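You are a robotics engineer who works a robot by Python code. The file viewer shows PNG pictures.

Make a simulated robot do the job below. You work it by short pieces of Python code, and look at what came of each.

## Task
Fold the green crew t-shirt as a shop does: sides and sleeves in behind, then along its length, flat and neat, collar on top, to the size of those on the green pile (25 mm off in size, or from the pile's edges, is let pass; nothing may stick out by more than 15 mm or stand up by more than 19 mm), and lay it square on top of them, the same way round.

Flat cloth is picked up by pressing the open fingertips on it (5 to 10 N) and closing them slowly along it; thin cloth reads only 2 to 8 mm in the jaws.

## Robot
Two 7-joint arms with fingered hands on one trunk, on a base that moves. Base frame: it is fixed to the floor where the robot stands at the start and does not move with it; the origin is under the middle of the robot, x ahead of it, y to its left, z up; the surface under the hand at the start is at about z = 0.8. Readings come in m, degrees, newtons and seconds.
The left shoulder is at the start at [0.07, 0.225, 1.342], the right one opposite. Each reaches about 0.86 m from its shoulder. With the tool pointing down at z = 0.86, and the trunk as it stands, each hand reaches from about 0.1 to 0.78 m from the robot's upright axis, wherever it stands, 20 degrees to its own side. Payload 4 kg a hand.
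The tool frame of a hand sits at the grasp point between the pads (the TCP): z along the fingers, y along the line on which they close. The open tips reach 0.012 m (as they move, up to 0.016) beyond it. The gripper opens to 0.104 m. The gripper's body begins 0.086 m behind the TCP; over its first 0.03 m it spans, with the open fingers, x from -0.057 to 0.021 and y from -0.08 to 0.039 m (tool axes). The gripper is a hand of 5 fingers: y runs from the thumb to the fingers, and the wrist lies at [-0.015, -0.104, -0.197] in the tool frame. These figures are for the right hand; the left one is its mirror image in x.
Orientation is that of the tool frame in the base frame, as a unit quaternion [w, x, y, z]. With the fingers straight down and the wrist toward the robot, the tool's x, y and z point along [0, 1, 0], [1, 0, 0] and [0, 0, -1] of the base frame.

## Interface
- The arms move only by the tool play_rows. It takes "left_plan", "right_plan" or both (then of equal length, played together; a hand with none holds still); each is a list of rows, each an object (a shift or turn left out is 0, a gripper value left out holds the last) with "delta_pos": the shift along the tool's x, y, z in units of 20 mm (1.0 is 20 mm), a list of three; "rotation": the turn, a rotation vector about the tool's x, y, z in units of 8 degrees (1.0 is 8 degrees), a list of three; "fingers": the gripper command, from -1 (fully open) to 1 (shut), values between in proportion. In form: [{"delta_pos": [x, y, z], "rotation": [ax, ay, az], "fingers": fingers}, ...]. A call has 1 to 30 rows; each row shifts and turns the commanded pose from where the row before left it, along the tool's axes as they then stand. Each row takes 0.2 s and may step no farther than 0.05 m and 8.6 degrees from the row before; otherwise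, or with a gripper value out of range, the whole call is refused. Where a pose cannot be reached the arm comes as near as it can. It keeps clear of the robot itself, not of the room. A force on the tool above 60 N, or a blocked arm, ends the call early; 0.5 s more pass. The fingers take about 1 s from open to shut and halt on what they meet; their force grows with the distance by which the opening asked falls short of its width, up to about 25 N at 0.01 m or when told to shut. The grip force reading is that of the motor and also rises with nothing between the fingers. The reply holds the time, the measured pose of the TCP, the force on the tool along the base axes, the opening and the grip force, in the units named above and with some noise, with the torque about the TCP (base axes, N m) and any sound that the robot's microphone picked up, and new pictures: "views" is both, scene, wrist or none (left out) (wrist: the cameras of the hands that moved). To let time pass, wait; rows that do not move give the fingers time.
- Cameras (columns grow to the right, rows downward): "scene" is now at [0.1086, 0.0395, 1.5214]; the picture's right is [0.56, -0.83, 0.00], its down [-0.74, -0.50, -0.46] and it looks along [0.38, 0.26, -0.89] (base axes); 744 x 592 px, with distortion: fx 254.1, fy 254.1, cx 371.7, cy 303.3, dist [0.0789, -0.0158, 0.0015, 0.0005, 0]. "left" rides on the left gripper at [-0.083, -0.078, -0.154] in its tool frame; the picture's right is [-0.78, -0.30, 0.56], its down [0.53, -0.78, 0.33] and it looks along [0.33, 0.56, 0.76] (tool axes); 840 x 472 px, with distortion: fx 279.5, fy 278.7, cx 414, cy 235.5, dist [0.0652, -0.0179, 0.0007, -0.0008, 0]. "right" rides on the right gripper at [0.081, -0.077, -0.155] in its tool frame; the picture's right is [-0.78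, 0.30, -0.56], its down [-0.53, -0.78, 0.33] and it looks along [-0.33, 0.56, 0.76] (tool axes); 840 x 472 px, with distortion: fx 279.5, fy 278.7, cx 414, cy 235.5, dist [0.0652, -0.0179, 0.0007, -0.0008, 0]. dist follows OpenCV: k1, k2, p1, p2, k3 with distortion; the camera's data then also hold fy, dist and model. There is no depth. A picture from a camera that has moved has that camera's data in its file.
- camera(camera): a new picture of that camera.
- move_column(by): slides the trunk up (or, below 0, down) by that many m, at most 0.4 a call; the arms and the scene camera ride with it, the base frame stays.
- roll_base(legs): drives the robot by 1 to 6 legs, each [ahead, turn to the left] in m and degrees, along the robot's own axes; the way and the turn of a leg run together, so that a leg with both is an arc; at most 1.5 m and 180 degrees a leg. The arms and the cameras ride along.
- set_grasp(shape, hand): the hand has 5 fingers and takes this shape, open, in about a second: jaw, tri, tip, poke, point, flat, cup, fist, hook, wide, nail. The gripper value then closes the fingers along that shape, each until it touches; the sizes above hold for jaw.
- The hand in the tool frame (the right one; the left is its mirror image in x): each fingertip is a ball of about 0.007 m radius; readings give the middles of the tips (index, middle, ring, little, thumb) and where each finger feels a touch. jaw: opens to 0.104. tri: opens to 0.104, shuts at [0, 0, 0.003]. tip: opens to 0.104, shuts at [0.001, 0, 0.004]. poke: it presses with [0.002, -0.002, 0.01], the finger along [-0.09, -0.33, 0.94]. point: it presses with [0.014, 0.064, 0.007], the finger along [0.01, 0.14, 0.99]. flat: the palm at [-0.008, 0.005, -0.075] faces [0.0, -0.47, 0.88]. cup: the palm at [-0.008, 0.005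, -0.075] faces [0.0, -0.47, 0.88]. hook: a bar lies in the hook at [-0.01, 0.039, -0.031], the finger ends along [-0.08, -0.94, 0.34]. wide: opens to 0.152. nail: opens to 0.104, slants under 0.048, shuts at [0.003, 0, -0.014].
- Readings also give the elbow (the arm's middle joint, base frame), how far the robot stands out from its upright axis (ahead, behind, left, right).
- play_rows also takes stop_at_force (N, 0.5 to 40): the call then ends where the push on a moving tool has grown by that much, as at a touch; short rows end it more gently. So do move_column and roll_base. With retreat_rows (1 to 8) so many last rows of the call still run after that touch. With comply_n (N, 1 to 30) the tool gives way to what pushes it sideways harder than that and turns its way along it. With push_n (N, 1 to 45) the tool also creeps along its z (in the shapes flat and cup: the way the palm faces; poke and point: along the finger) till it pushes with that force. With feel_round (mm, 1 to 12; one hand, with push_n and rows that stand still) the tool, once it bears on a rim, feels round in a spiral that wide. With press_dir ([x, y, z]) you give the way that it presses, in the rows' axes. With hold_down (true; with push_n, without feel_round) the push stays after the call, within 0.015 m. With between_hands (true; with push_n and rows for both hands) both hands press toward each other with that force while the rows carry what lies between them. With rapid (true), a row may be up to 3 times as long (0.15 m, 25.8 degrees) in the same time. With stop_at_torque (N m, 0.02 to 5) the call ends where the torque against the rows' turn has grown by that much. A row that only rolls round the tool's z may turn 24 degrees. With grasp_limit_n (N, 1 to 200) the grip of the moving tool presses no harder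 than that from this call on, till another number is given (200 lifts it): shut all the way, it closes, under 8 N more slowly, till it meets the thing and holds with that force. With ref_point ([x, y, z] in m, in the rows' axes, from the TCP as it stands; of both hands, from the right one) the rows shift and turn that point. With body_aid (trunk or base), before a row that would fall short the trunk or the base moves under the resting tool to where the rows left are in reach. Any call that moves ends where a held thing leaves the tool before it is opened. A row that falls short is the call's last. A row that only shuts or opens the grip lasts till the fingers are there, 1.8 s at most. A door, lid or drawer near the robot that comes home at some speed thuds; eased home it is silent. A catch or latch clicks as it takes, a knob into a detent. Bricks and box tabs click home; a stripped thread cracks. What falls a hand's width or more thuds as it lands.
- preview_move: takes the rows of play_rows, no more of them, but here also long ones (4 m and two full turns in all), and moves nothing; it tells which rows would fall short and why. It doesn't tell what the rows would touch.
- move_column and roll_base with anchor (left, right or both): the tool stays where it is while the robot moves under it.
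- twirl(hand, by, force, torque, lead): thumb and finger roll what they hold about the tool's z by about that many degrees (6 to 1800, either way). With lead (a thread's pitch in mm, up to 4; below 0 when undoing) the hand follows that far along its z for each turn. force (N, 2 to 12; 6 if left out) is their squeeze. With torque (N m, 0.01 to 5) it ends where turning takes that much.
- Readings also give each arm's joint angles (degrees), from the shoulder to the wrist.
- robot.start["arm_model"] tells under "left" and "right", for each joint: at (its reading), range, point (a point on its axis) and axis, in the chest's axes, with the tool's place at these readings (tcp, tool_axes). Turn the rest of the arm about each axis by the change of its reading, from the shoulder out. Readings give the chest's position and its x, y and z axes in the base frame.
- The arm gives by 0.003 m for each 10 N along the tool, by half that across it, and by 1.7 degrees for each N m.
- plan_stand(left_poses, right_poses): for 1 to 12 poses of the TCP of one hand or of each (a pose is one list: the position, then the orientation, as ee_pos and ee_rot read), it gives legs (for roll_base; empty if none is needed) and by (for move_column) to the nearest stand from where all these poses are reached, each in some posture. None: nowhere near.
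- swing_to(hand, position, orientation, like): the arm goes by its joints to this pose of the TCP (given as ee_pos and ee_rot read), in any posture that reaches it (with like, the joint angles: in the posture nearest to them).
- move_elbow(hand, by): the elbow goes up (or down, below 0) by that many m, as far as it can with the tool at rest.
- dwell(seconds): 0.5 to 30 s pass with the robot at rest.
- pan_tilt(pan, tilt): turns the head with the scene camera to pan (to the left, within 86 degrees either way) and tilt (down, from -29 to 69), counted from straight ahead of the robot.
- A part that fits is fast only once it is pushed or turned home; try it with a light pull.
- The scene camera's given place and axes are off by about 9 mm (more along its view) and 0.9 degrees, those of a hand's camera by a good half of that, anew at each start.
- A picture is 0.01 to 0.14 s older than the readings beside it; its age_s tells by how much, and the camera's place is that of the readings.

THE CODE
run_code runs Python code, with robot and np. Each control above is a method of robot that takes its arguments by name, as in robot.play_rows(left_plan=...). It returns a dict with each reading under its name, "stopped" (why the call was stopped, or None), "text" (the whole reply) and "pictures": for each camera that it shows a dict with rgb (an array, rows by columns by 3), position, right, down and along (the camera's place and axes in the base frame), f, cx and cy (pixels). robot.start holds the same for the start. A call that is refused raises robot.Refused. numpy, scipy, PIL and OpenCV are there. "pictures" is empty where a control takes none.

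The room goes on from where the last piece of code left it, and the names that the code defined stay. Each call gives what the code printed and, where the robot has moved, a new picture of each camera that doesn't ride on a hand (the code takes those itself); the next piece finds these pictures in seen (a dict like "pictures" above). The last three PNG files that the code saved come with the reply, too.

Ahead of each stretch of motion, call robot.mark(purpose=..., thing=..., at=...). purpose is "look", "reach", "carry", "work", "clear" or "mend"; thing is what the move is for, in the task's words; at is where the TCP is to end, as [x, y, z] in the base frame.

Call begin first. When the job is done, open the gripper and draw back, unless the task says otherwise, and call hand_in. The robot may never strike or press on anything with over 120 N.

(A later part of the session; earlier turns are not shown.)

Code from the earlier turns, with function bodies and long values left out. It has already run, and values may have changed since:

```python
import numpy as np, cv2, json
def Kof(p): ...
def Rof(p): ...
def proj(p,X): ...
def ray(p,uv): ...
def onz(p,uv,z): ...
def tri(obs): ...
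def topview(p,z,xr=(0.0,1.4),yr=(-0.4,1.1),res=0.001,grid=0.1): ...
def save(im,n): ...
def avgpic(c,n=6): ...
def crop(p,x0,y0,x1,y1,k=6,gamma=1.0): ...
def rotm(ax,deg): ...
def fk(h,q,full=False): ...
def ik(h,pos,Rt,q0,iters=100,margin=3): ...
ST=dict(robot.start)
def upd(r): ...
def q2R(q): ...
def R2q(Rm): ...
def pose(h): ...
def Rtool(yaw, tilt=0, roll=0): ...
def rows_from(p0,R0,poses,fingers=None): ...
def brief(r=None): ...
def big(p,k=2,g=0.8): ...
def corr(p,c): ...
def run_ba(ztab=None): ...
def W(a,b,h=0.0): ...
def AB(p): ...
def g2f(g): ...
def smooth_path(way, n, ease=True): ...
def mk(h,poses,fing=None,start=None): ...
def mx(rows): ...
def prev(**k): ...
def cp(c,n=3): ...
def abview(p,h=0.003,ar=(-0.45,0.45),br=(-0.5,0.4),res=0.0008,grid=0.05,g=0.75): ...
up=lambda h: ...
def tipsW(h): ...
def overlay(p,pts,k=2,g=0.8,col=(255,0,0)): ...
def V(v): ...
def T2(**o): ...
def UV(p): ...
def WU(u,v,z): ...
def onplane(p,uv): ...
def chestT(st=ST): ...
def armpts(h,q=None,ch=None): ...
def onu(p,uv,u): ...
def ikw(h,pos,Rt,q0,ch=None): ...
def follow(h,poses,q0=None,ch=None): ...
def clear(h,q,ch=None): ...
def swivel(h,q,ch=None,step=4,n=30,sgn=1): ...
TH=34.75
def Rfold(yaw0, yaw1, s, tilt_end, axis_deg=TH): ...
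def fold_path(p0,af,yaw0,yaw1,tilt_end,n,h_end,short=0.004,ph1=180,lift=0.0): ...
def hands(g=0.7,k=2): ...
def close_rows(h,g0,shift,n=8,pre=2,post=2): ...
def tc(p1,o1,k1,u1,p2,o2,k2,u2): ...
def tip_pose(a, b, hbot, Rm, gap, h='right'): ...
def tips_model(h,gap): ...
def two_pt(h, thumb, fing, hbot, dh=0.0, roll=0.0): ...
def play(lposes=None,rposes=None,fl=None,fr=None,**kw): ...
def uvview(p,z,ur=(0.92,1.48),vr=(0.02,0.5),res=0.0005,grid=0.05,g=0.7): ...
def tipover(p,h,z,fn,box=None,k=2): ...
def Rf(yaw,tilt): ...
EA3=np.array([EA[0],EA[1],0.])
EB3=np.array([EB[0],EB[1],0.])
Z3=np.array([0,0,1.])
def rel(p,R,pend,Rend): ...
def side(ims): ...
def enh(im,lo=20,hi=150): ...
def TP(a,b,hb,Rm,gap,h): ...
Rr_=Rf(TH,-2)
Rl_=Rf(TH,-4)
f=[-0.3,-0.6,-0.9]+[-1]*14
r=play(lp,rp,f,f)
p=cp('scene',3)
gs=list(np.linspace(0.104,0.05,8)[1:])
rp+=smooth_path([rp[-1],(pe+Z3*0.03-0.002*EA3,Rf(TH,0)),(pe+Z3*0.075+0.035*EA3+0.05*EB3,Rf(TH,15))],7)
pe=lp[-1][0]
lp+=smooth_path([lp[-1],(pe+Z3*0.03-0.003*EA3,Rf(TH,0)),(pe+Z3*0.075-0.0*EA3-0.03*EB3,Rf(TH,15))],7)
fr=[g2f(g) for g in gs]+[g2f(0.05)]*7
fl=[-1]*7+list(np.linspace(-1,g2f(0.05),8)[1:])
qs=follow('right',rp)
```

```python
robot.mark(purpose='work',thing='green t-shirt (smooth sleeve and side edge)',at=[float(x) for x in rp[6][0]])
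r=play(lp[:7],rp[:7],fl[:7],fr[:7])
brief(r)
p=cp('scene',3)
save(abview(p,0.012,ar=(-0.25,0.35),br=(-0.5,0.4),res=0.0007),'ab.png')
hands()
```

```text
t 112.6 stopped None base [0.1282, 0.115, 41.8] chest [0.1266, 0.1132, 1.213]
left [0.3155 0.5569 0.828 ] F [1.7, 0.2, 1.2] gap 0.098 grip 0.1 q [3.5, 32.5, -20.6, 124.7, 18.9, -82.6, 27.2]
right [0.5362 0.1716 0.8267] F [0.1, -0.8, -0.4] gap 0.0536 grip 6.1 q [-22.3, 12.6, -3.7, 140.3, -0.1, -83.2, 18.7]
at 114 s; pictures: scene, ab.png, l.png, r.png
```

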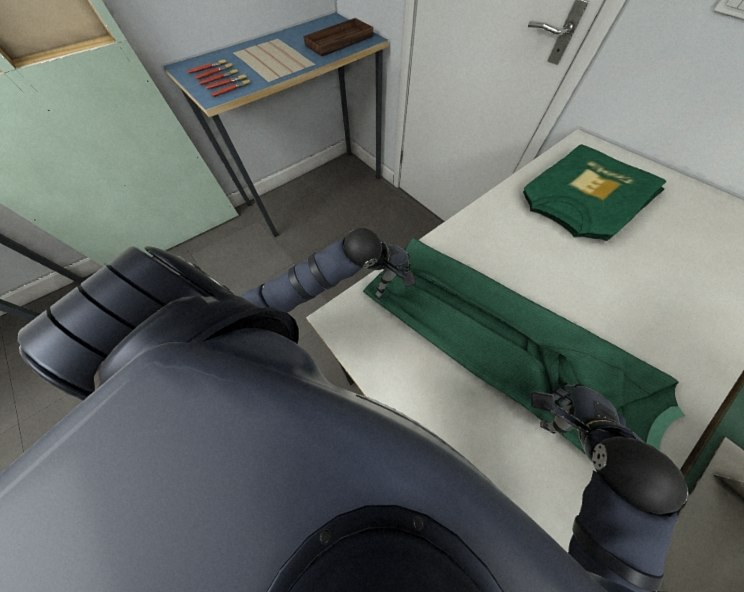

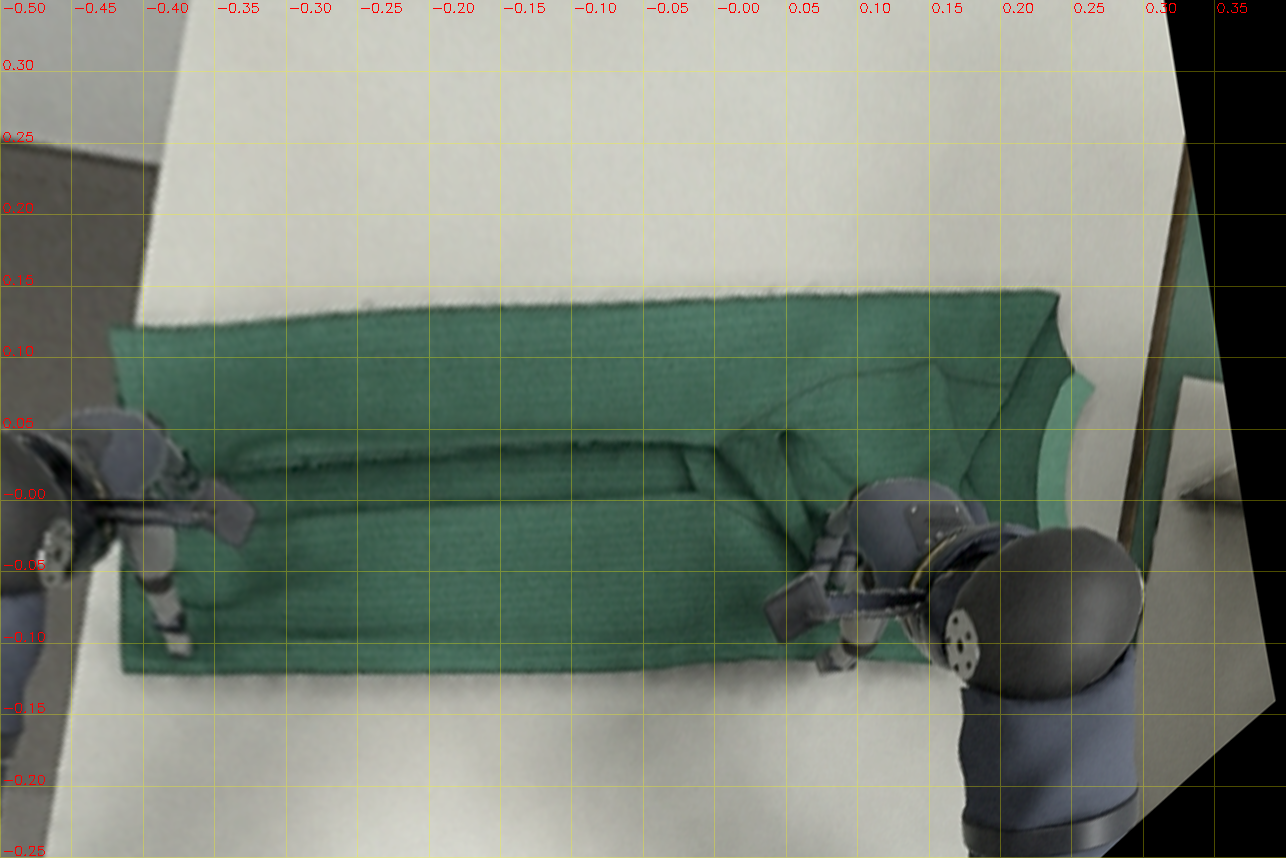

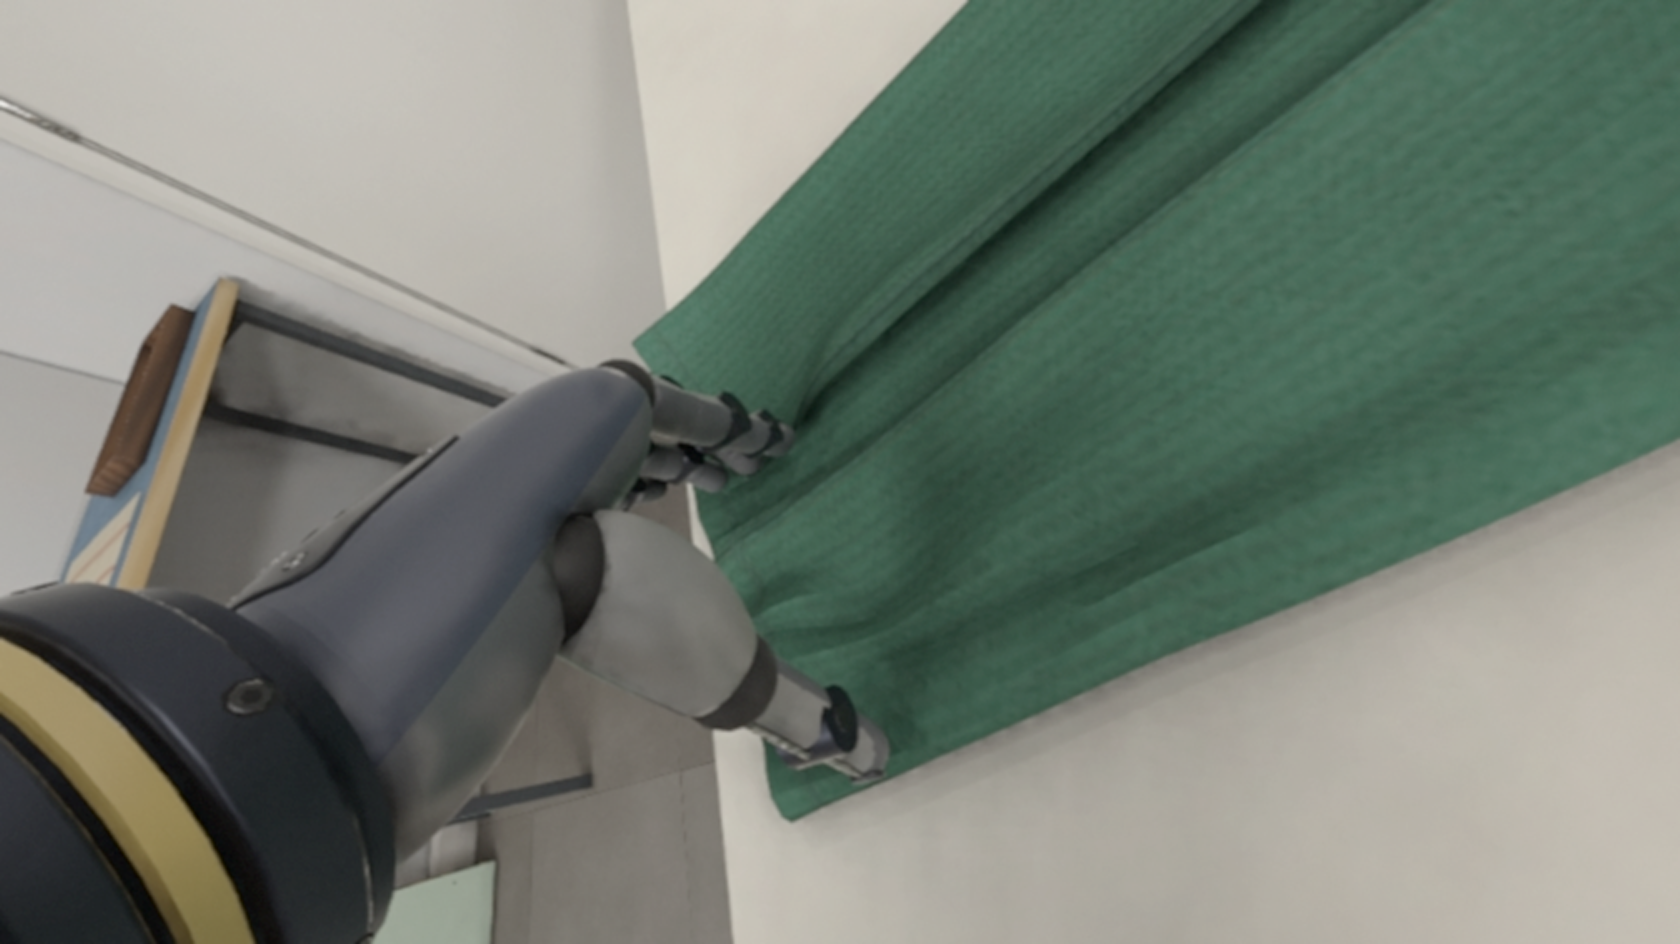

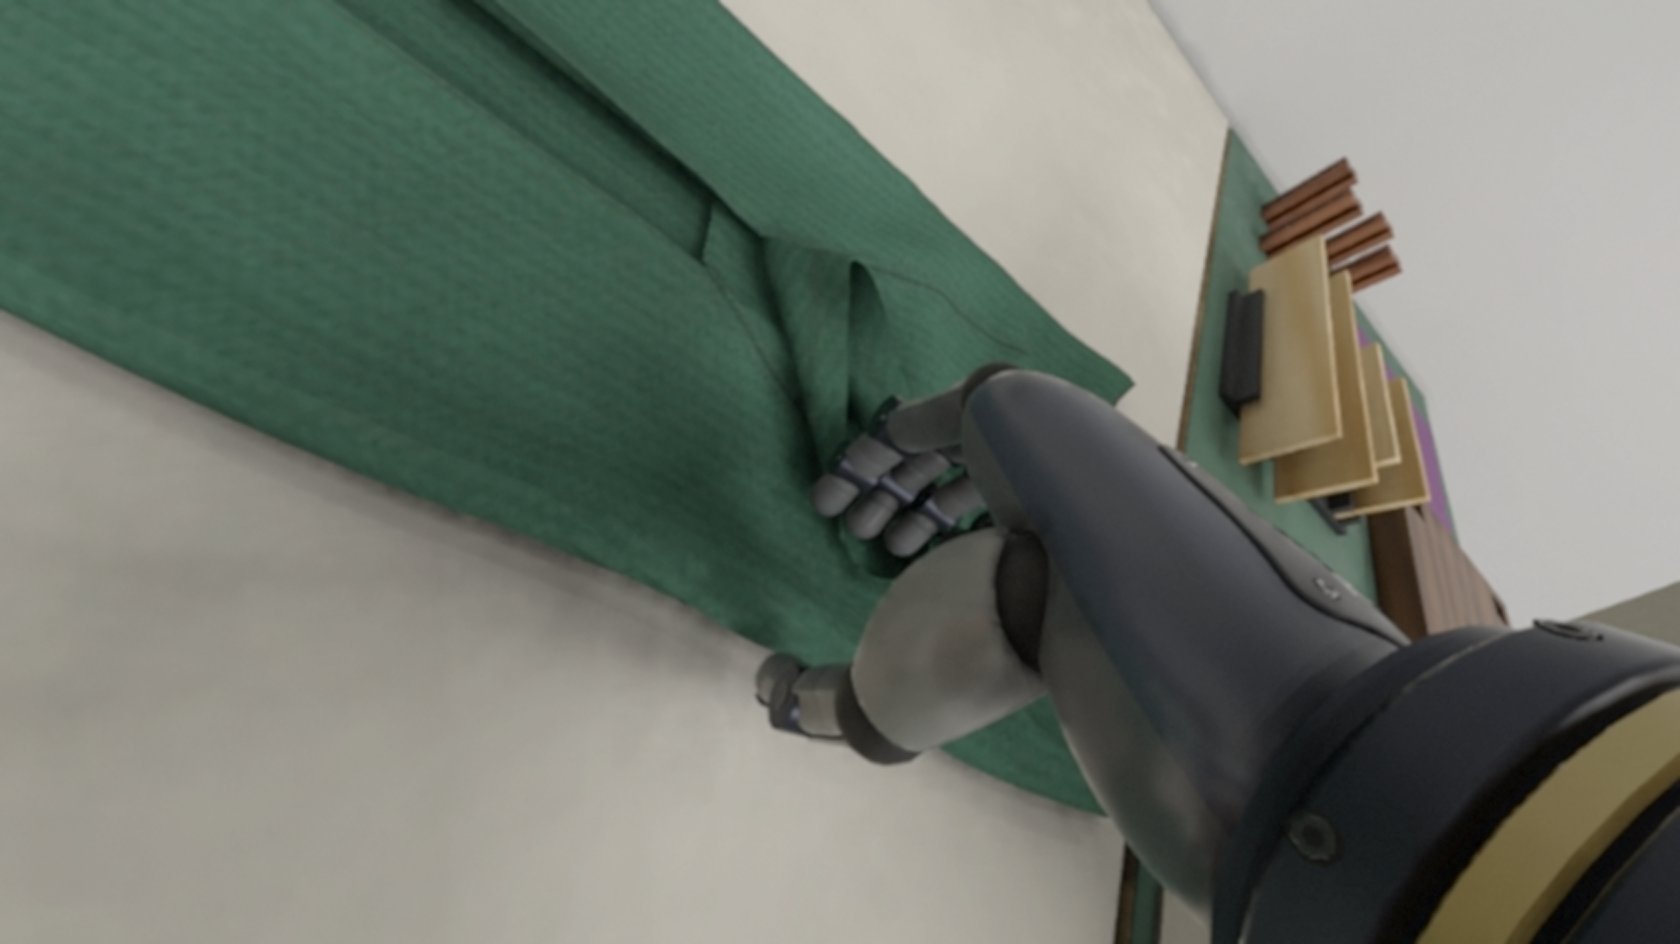

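```python
Rs=Rf(TH,-2)
rp=smooth_path([pose('right'),TP(-0.035,0.095,0.034,Rs,0.05,'right'),TP(0.012,0.108,0.04,Rs,0.07,'right'),TP(0.045,0.10,0.026,Rs,0.09,'right')],8)
pe=pose('left')[0]
lp=smooth_path([pose('left'),(pe+Z3*0.025+0.003*EA3,Rf(TH,0)),(pe+Z3*0.06+0.01*EA3-0.03*EB3,Rf(TH,15))],8)
fr=[g2f(g) for g in np.linspace(0.05,0.09,9)[1:]]
fl=list(np.linspace(-1,g2f(0.055),9)[1:])
print(prev(left_plan=mk('left',lp,fl),right_plan=mk('right',rp,fr)))
robot.mark(purpose='work',thing='green t-shirt (smooth sleeve)',at=[float(x) for x in rp[-1][0]])
r=play(lp,rp,fl,fr)
brief(r)
p=cp('scene',3)
save(abview(p,0.012,ar=(-0.25,0.35),br=(-0.5,0.4),res=0.0007),'ab.png')
hands()
```

```text
{'left_plan': (np.float64(0.012), np.float64(3.1)), 'right_plan': (np.float64(0.017), np.float64(0.1))} every row is in reach
left fingertips at the last pose, as now bent (base frame): [[0.356, 0.615, 0.9], [0.348, 0.63, 0.9], [0.337, 0.643, 0.903], [0.323, 0.652, 0.922], [0.26, 0.555, 0.871]]
right fingertips at the last pose, as now bent (base frame): [[0.641, 0.221, 0.834], [0.651, 0.207, 0.834], [0.661, 0.195, 0.837], [0.671, 0.183, 0.85], [0.591, 0.179, 0.838]]
None
t 116.0 stopped None base [0.1282, 0.115, 41.8] chest [0.1264, 0.1132, 1.213]
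left [0.3064 0.5871 0.8887] F [1.0, -1.0, -0.9] gap 0.068 grip 0.0 q [-8.0, 37.9, -10.3, 134.6, 14.2, -65.3, 28.8]
right [0.6178 0.1989 0.8395] F [-0.4, -0.5, 1.0] gap 0.0897 grip 0.0 q [-6.1, 16.0, 0.2, 129.1, 8.6, -88.2, 15.5]
at 116 s; pictures: scene, ab.png, l.png, r.png
```

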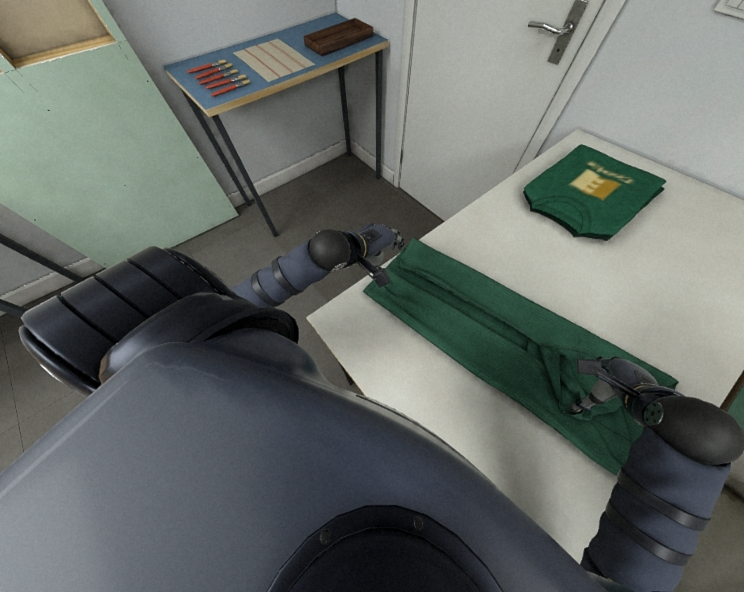

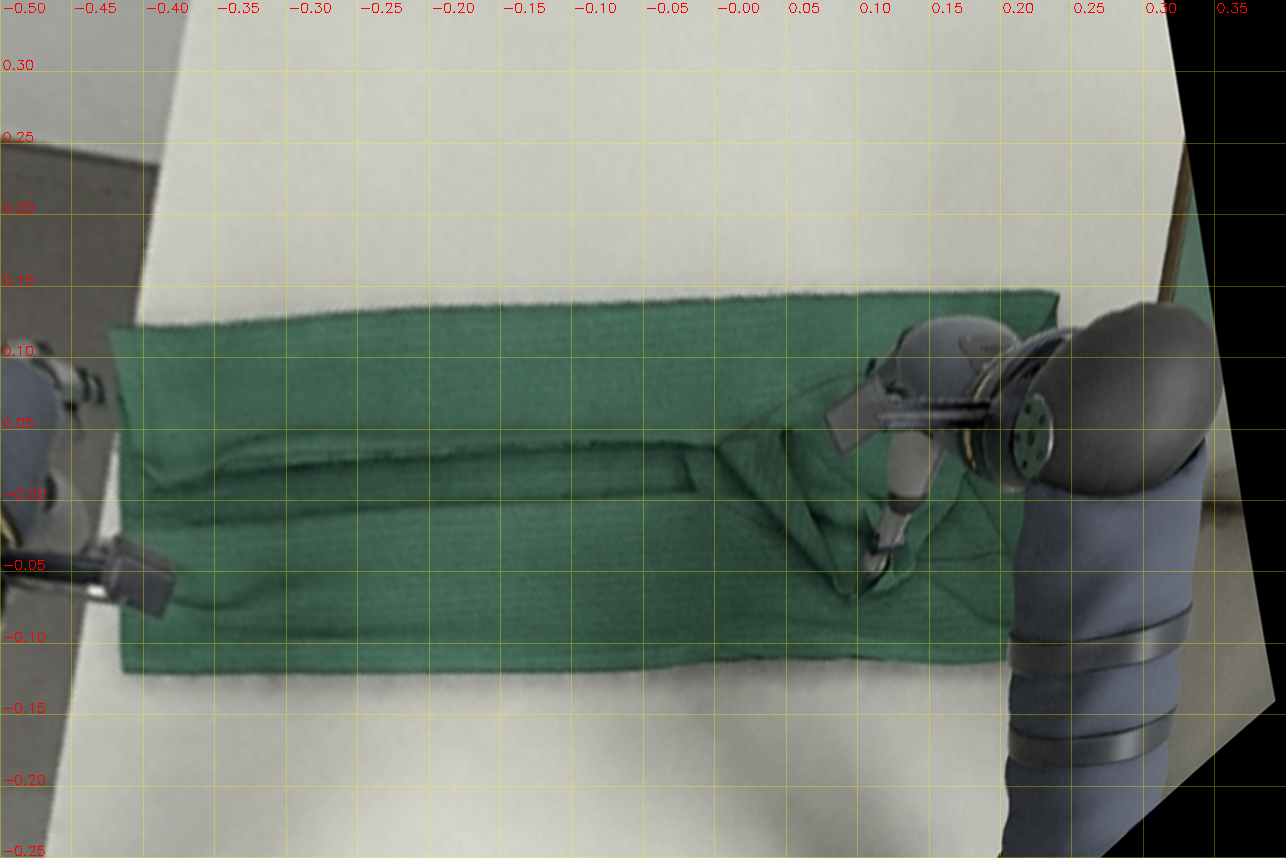

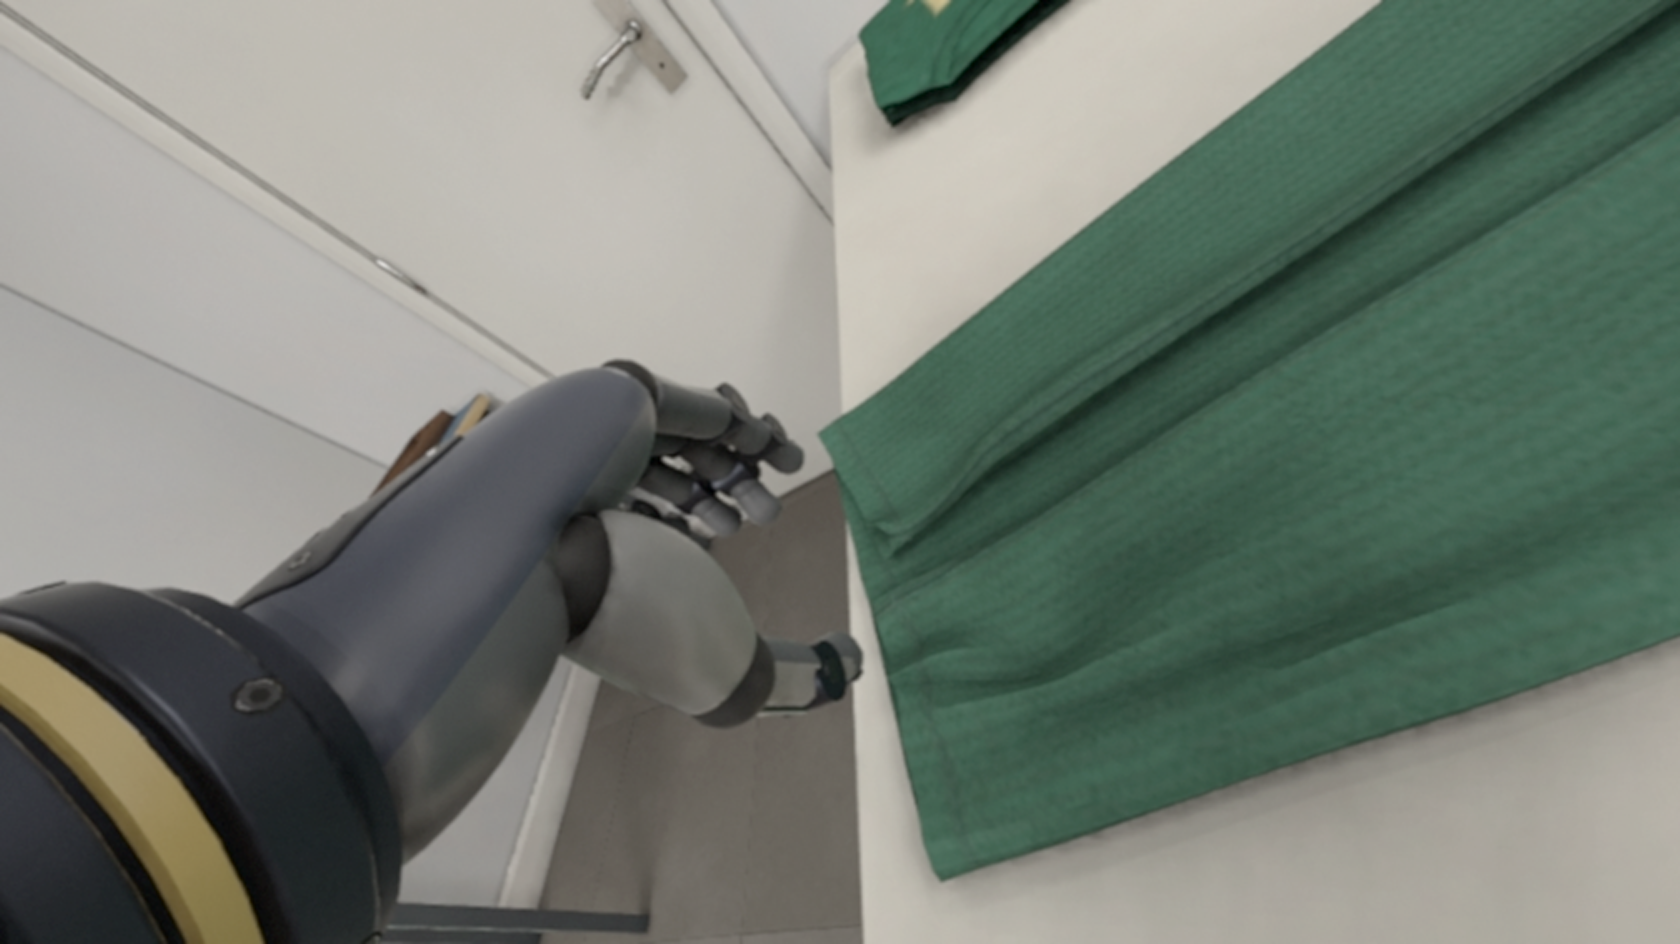

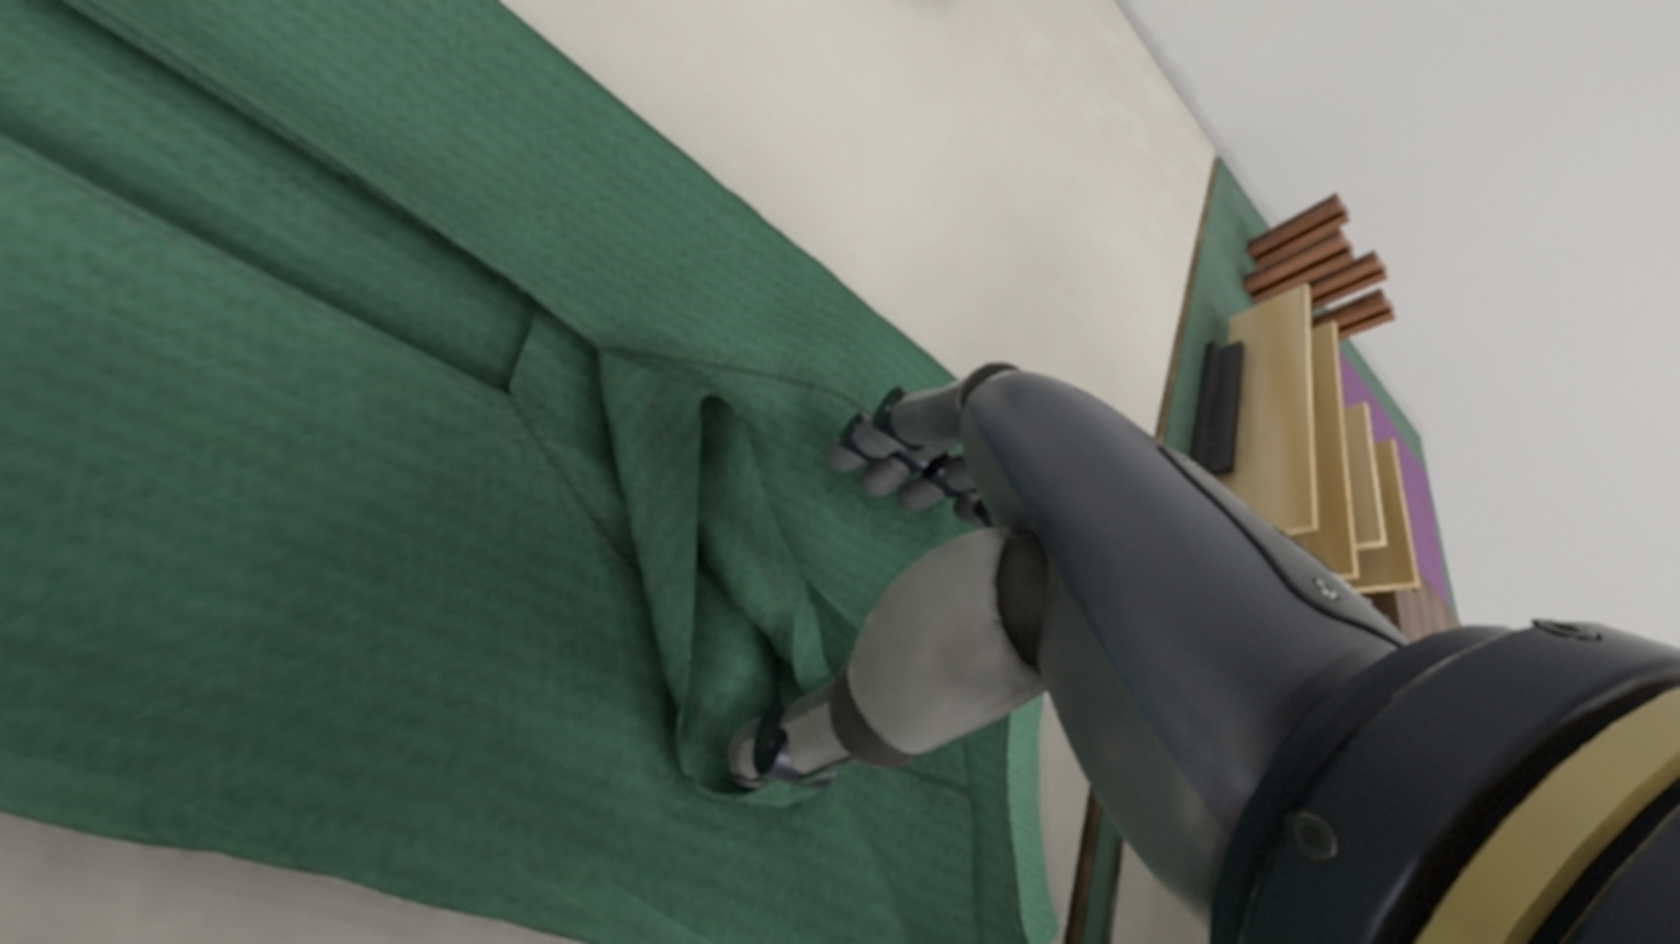

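```python
ps=cp('scene',5); prr=cp('right',5)
A=abview(ps,0.018,ar=(-0.12,0.12),br=(-0.03,0.2),res=0.0004,grid=0.02)
B=abview(prr,0.018,ar=(-0.12,0.12),br=(-0.03,0.2),res=0.0004,grid=0.02)
save(enh(side([A,B])),'a.png')
save(enh(crop(prr,270,150,470,430,k=4),10,140),'b.png')
for n,q in [('s',ps),('r',prr)]: print(n,np.round(AB(np.array(q['position'])),3))
print([np.round(AB(t),3).tolist() for t in tipsW('right')])
```

```text
s [-0.365 -0.153  0.609]
r [-0.073  0.022  0.194]
[[0.043, 0.093, 0.033], [0.044, 0.109, 0.033], [0.046, 0.127, 0.036], [0.044, 0.142, 0.053], [-0.061, 0.099, 0.038]]
at 116 s; pictures: a.png, b.png
```

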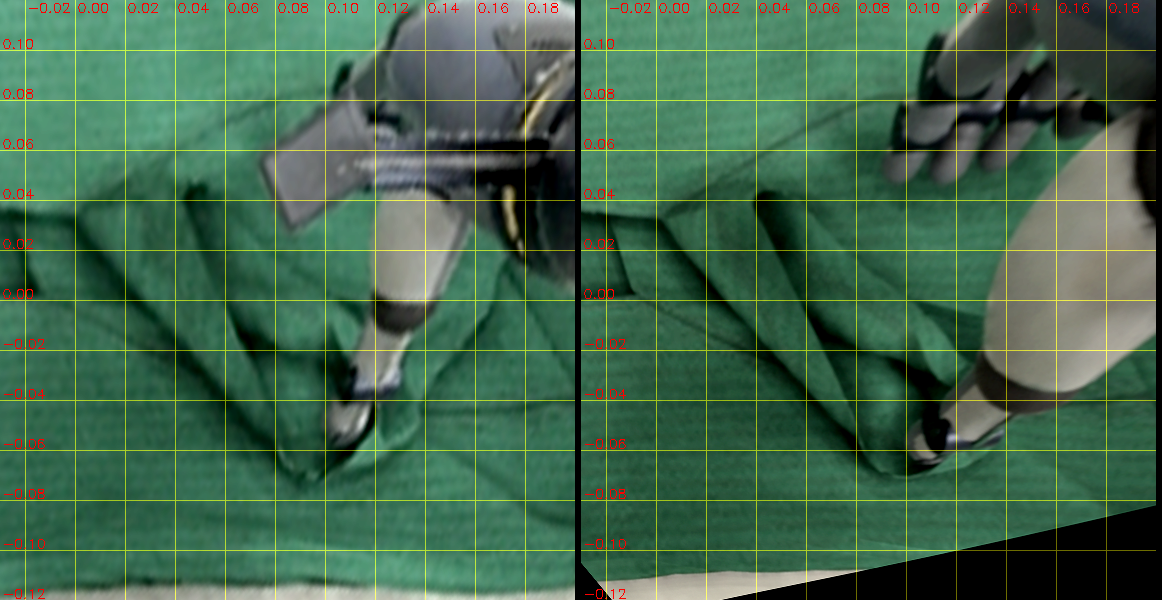

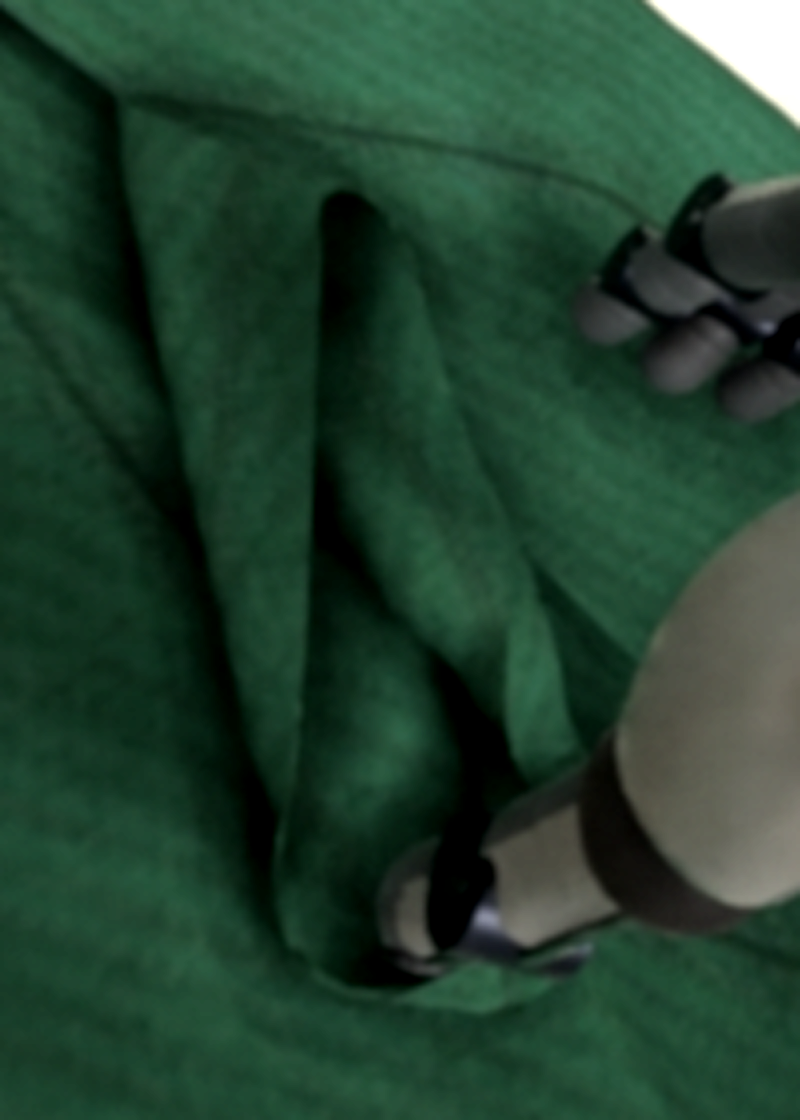

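```python
Rs=Rf(TH-8,-4)
rp=smooth_path([pose('right'),TP(0.064,0.075,0.022,Rs,0.1,'right'),TP(0.058,0.056,0.0145,Rs,0.1,'right'),TP(0.015,0.02,0.014,Rs,0.1,'right'),TP(-0.022,-0.012,0.014,Rs,0.1,'right')],14)
fr=[g2f(0.1)]*14
print(prev(right_plan=mk('right',rp,fr)))
qs=follow('right',rp); print([ (round(q[3]),round(q[5]),round(float(e),3)) for q,e in qs])
print([np.round(AB(a[0]),3).tolist() for a in rp])
```

```text
{'right_plan': (np.float64(0.016), np.float64(2.5))} every row is in reach
right fingertips at the last pose, as now bent (base frame): [[0.536, 0.284, 0.822], [0.543, 0.269, 0.822], [0.552, 0.255, 0.826], [0.558, 0.241, 0.842], [0.445, 0.232, 0.83]]
None
[(128, -89, 0.0), (128, -91, 0.0), (127, -92, 0.0), (126, -93, 0.0), (125, -93, 0.0), (125, -93, 0.0), (127, -93, 0.0), (128, -94, 0.0), (130, -94, 0.0), (131, -94, 0.0), (132, -95, 0.0), (132, -95, 0.0), (133, -95, 0.0), (133, -95, 0.0)]
[[-0.004, 0.093, 0.039], [0.0, 0.086, 0.039], [0.004, 0.078, 0.038], [0.007, 0.069, 0.037], [0.007, 0.058, 0.033], [-0.001, 0.046, 0.03], [-0.012, 0.036, 0.029], [-0.024, 0.026, 0.029], [-0.036, 0.016, 0.029], [-0.047, 0.007, 0.029], [-0.057, -0.001, 0.029], [-0.065, -0.009, 0.029], [-0.073, -0.015, 0.029], [-0.079, -0.02, 0.029]]
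at 116 s; pictures: scene
```

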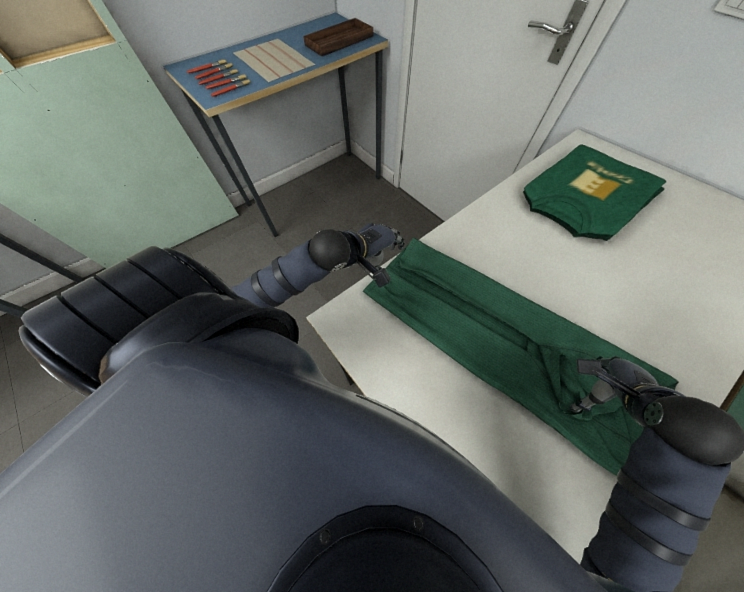

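```python
robot.mark(purpose='work',thing='green t-shirt (smooth sleeve)',at=[float(x) for x in rp[-1][0]])
r=play(None,rp,None,fr)
brief(r)
p=cp('scene',3)
save(abview(p,0.012,ar=(-0.25,0.35),br=(-0.5,0.4),res=0.0007),'ab.png')
prr=cp('right',3); save(big(prr,2,0.7),'r.png')
```

```text
t 119.5 stopped None base [0.1282, 0.115, 41.8] chest [0.1264, 0.1133, 1.2129]
left [0.3065 0.5874 0.8885] F [0.6, -0.9, -0.7] gap 0.0553 grip 0.0 q [-7.9, 37.9, -10.3, 134.5, 14.3, -65.3, 28.8]
right [0.4919 0.2563 0.8291] F [1.3, -0.9, -0.1] gap 0.0994 grip 0.0 q [-6.2, 12.0, -30.2, 133.2, -17.7, -98.6, 41.9]
at 120 s; pictures: scene, ab.png, r.png
```

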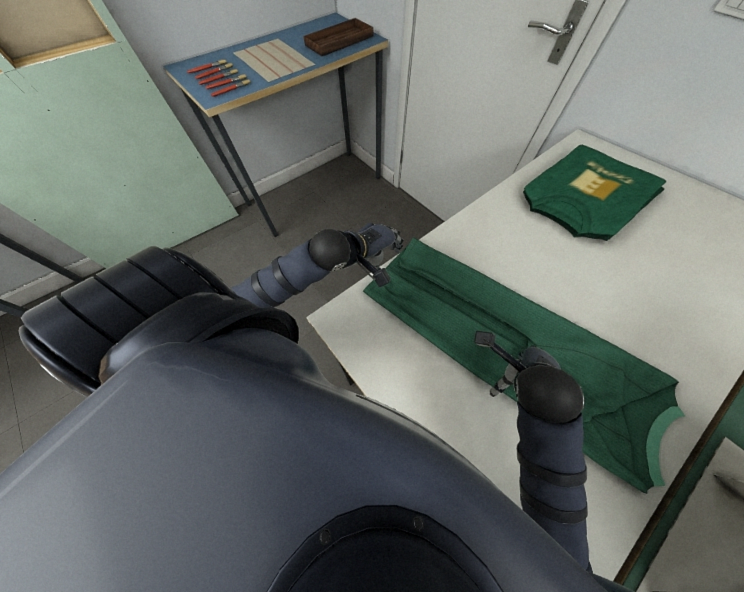

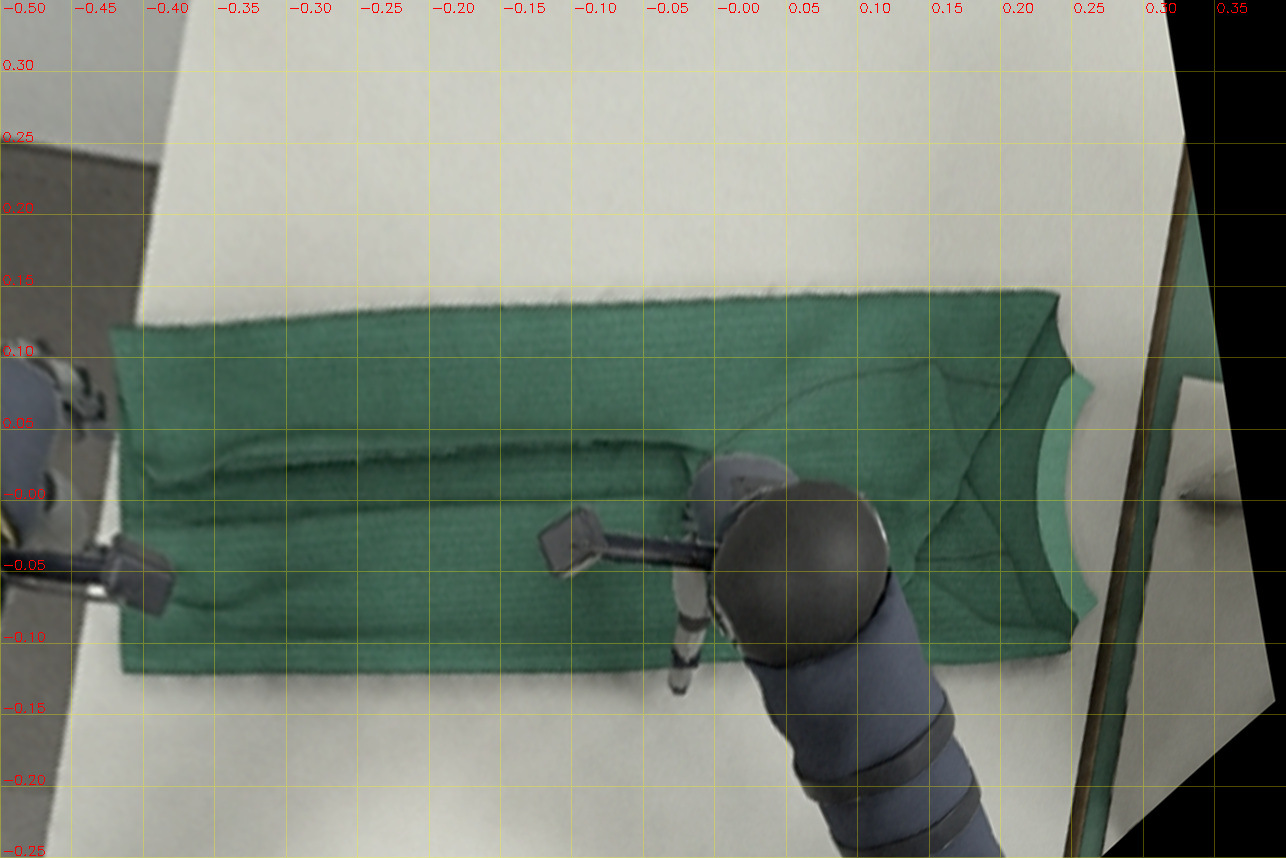

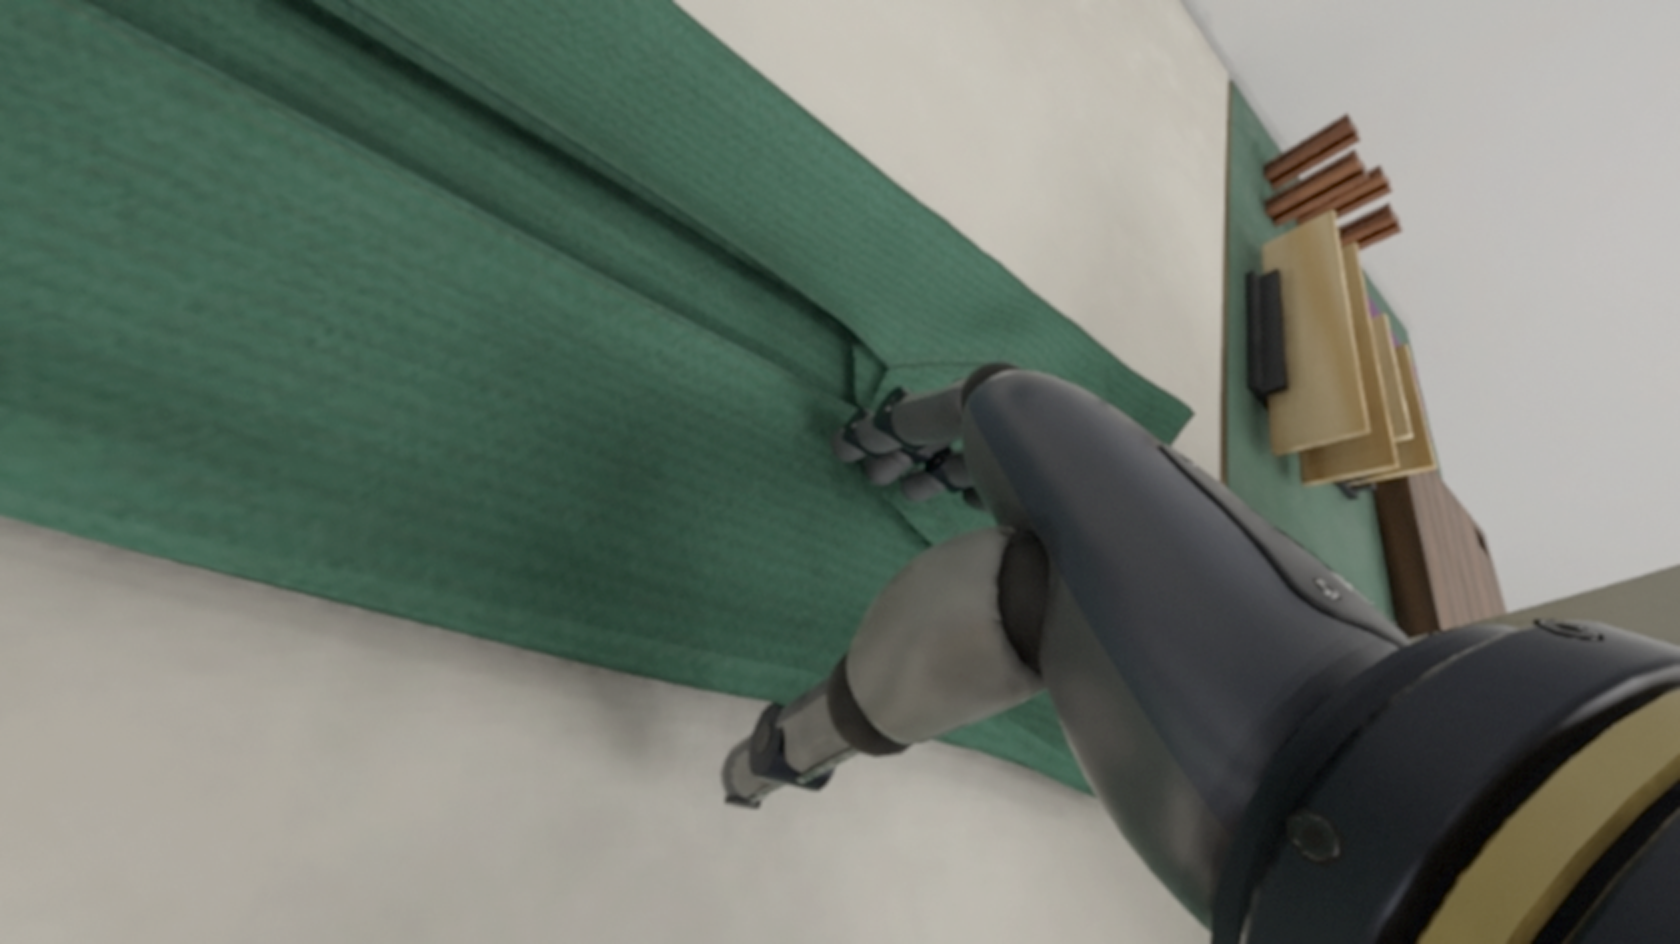

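```python
robot.mark(purpose='clear',thing='green t-shirt',at=[float(x) for x in pose('right')[0]+Z3*0.13])
r=robot.move_column(by=0.13); upd(r); brief(r)
print(ST['stands out'],ST['trunk travel left (down, up)'],ST['left_elbow'],ST['right_elbow'])
ps=cp('scene',5)
for uv in [(165,250),(238,216),(277,236),(250,205),(378,178),(349,152),(400,187),(440,222)]:
    X=onz(p,uv,0.0); print(uv,np.round(X,3),np.round(UV(X),3))
save(abview(ps,0.008,ar=(-0.25,0.35),br=(-0.5,0.4),res=0.0007),'ab.png')
save(big(ps,2),'s.png')
```

```text
t 121.7 stopped None base [0.1282, 0.115, 41.8] chest [0.1267, 0.1135, 1.3429]
left [0.3067 0.5877 1.0179] F [0.7, -0.7, -0.5] gap 0.0553 grip 0.1 q [-7.9, 38.3, -10.5, 134.5, 14.2, -65.2, 29.2]
right [0.4919 0.2565 0.9584] F [0.0, -0.2, 0.4] gap 0.0994 grip 0.1 q [-6.1, 12.2, -30.3, 133.1, -17.6, -98.6, 42.0]
[0.51, 0.27, 0.5, 0.36] [-0.838, 0.102] [-0.118, 0.467, 1.081] [0.355, -0.064, 1.018]
(165, 250) [[-0.933  1.7    0.   ]] [[-0.12   1.935  0.   ]]
(238, 216) [[-0.454  1.914  0.   ]] [[0.405 1.925 0.   ]]
(277, 236) [[-0.19   1.644  0.   ]] [[0.528 1.569 0.   ]]
(250, 205) [[-0.362  2.012  0.   ]] [[0.529 1.975 0.   ]]
(378, 178) [[0.679 2.061 0.   ]] [[1.492 1.576 0.   ]]
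(349, 152) [[0.518 2.46  0.   ]] [[1.516 2.006 0.   ]]
(400, 187) [[0.822 1.907 0.   ]] [[1.556 1.376 0.   ]]
(440, 222) [[0.994 1.463 0.   ]] [[1.522 0.901 0.   ]]
at 122 s; pictures: scene, ab.png, s.png
```

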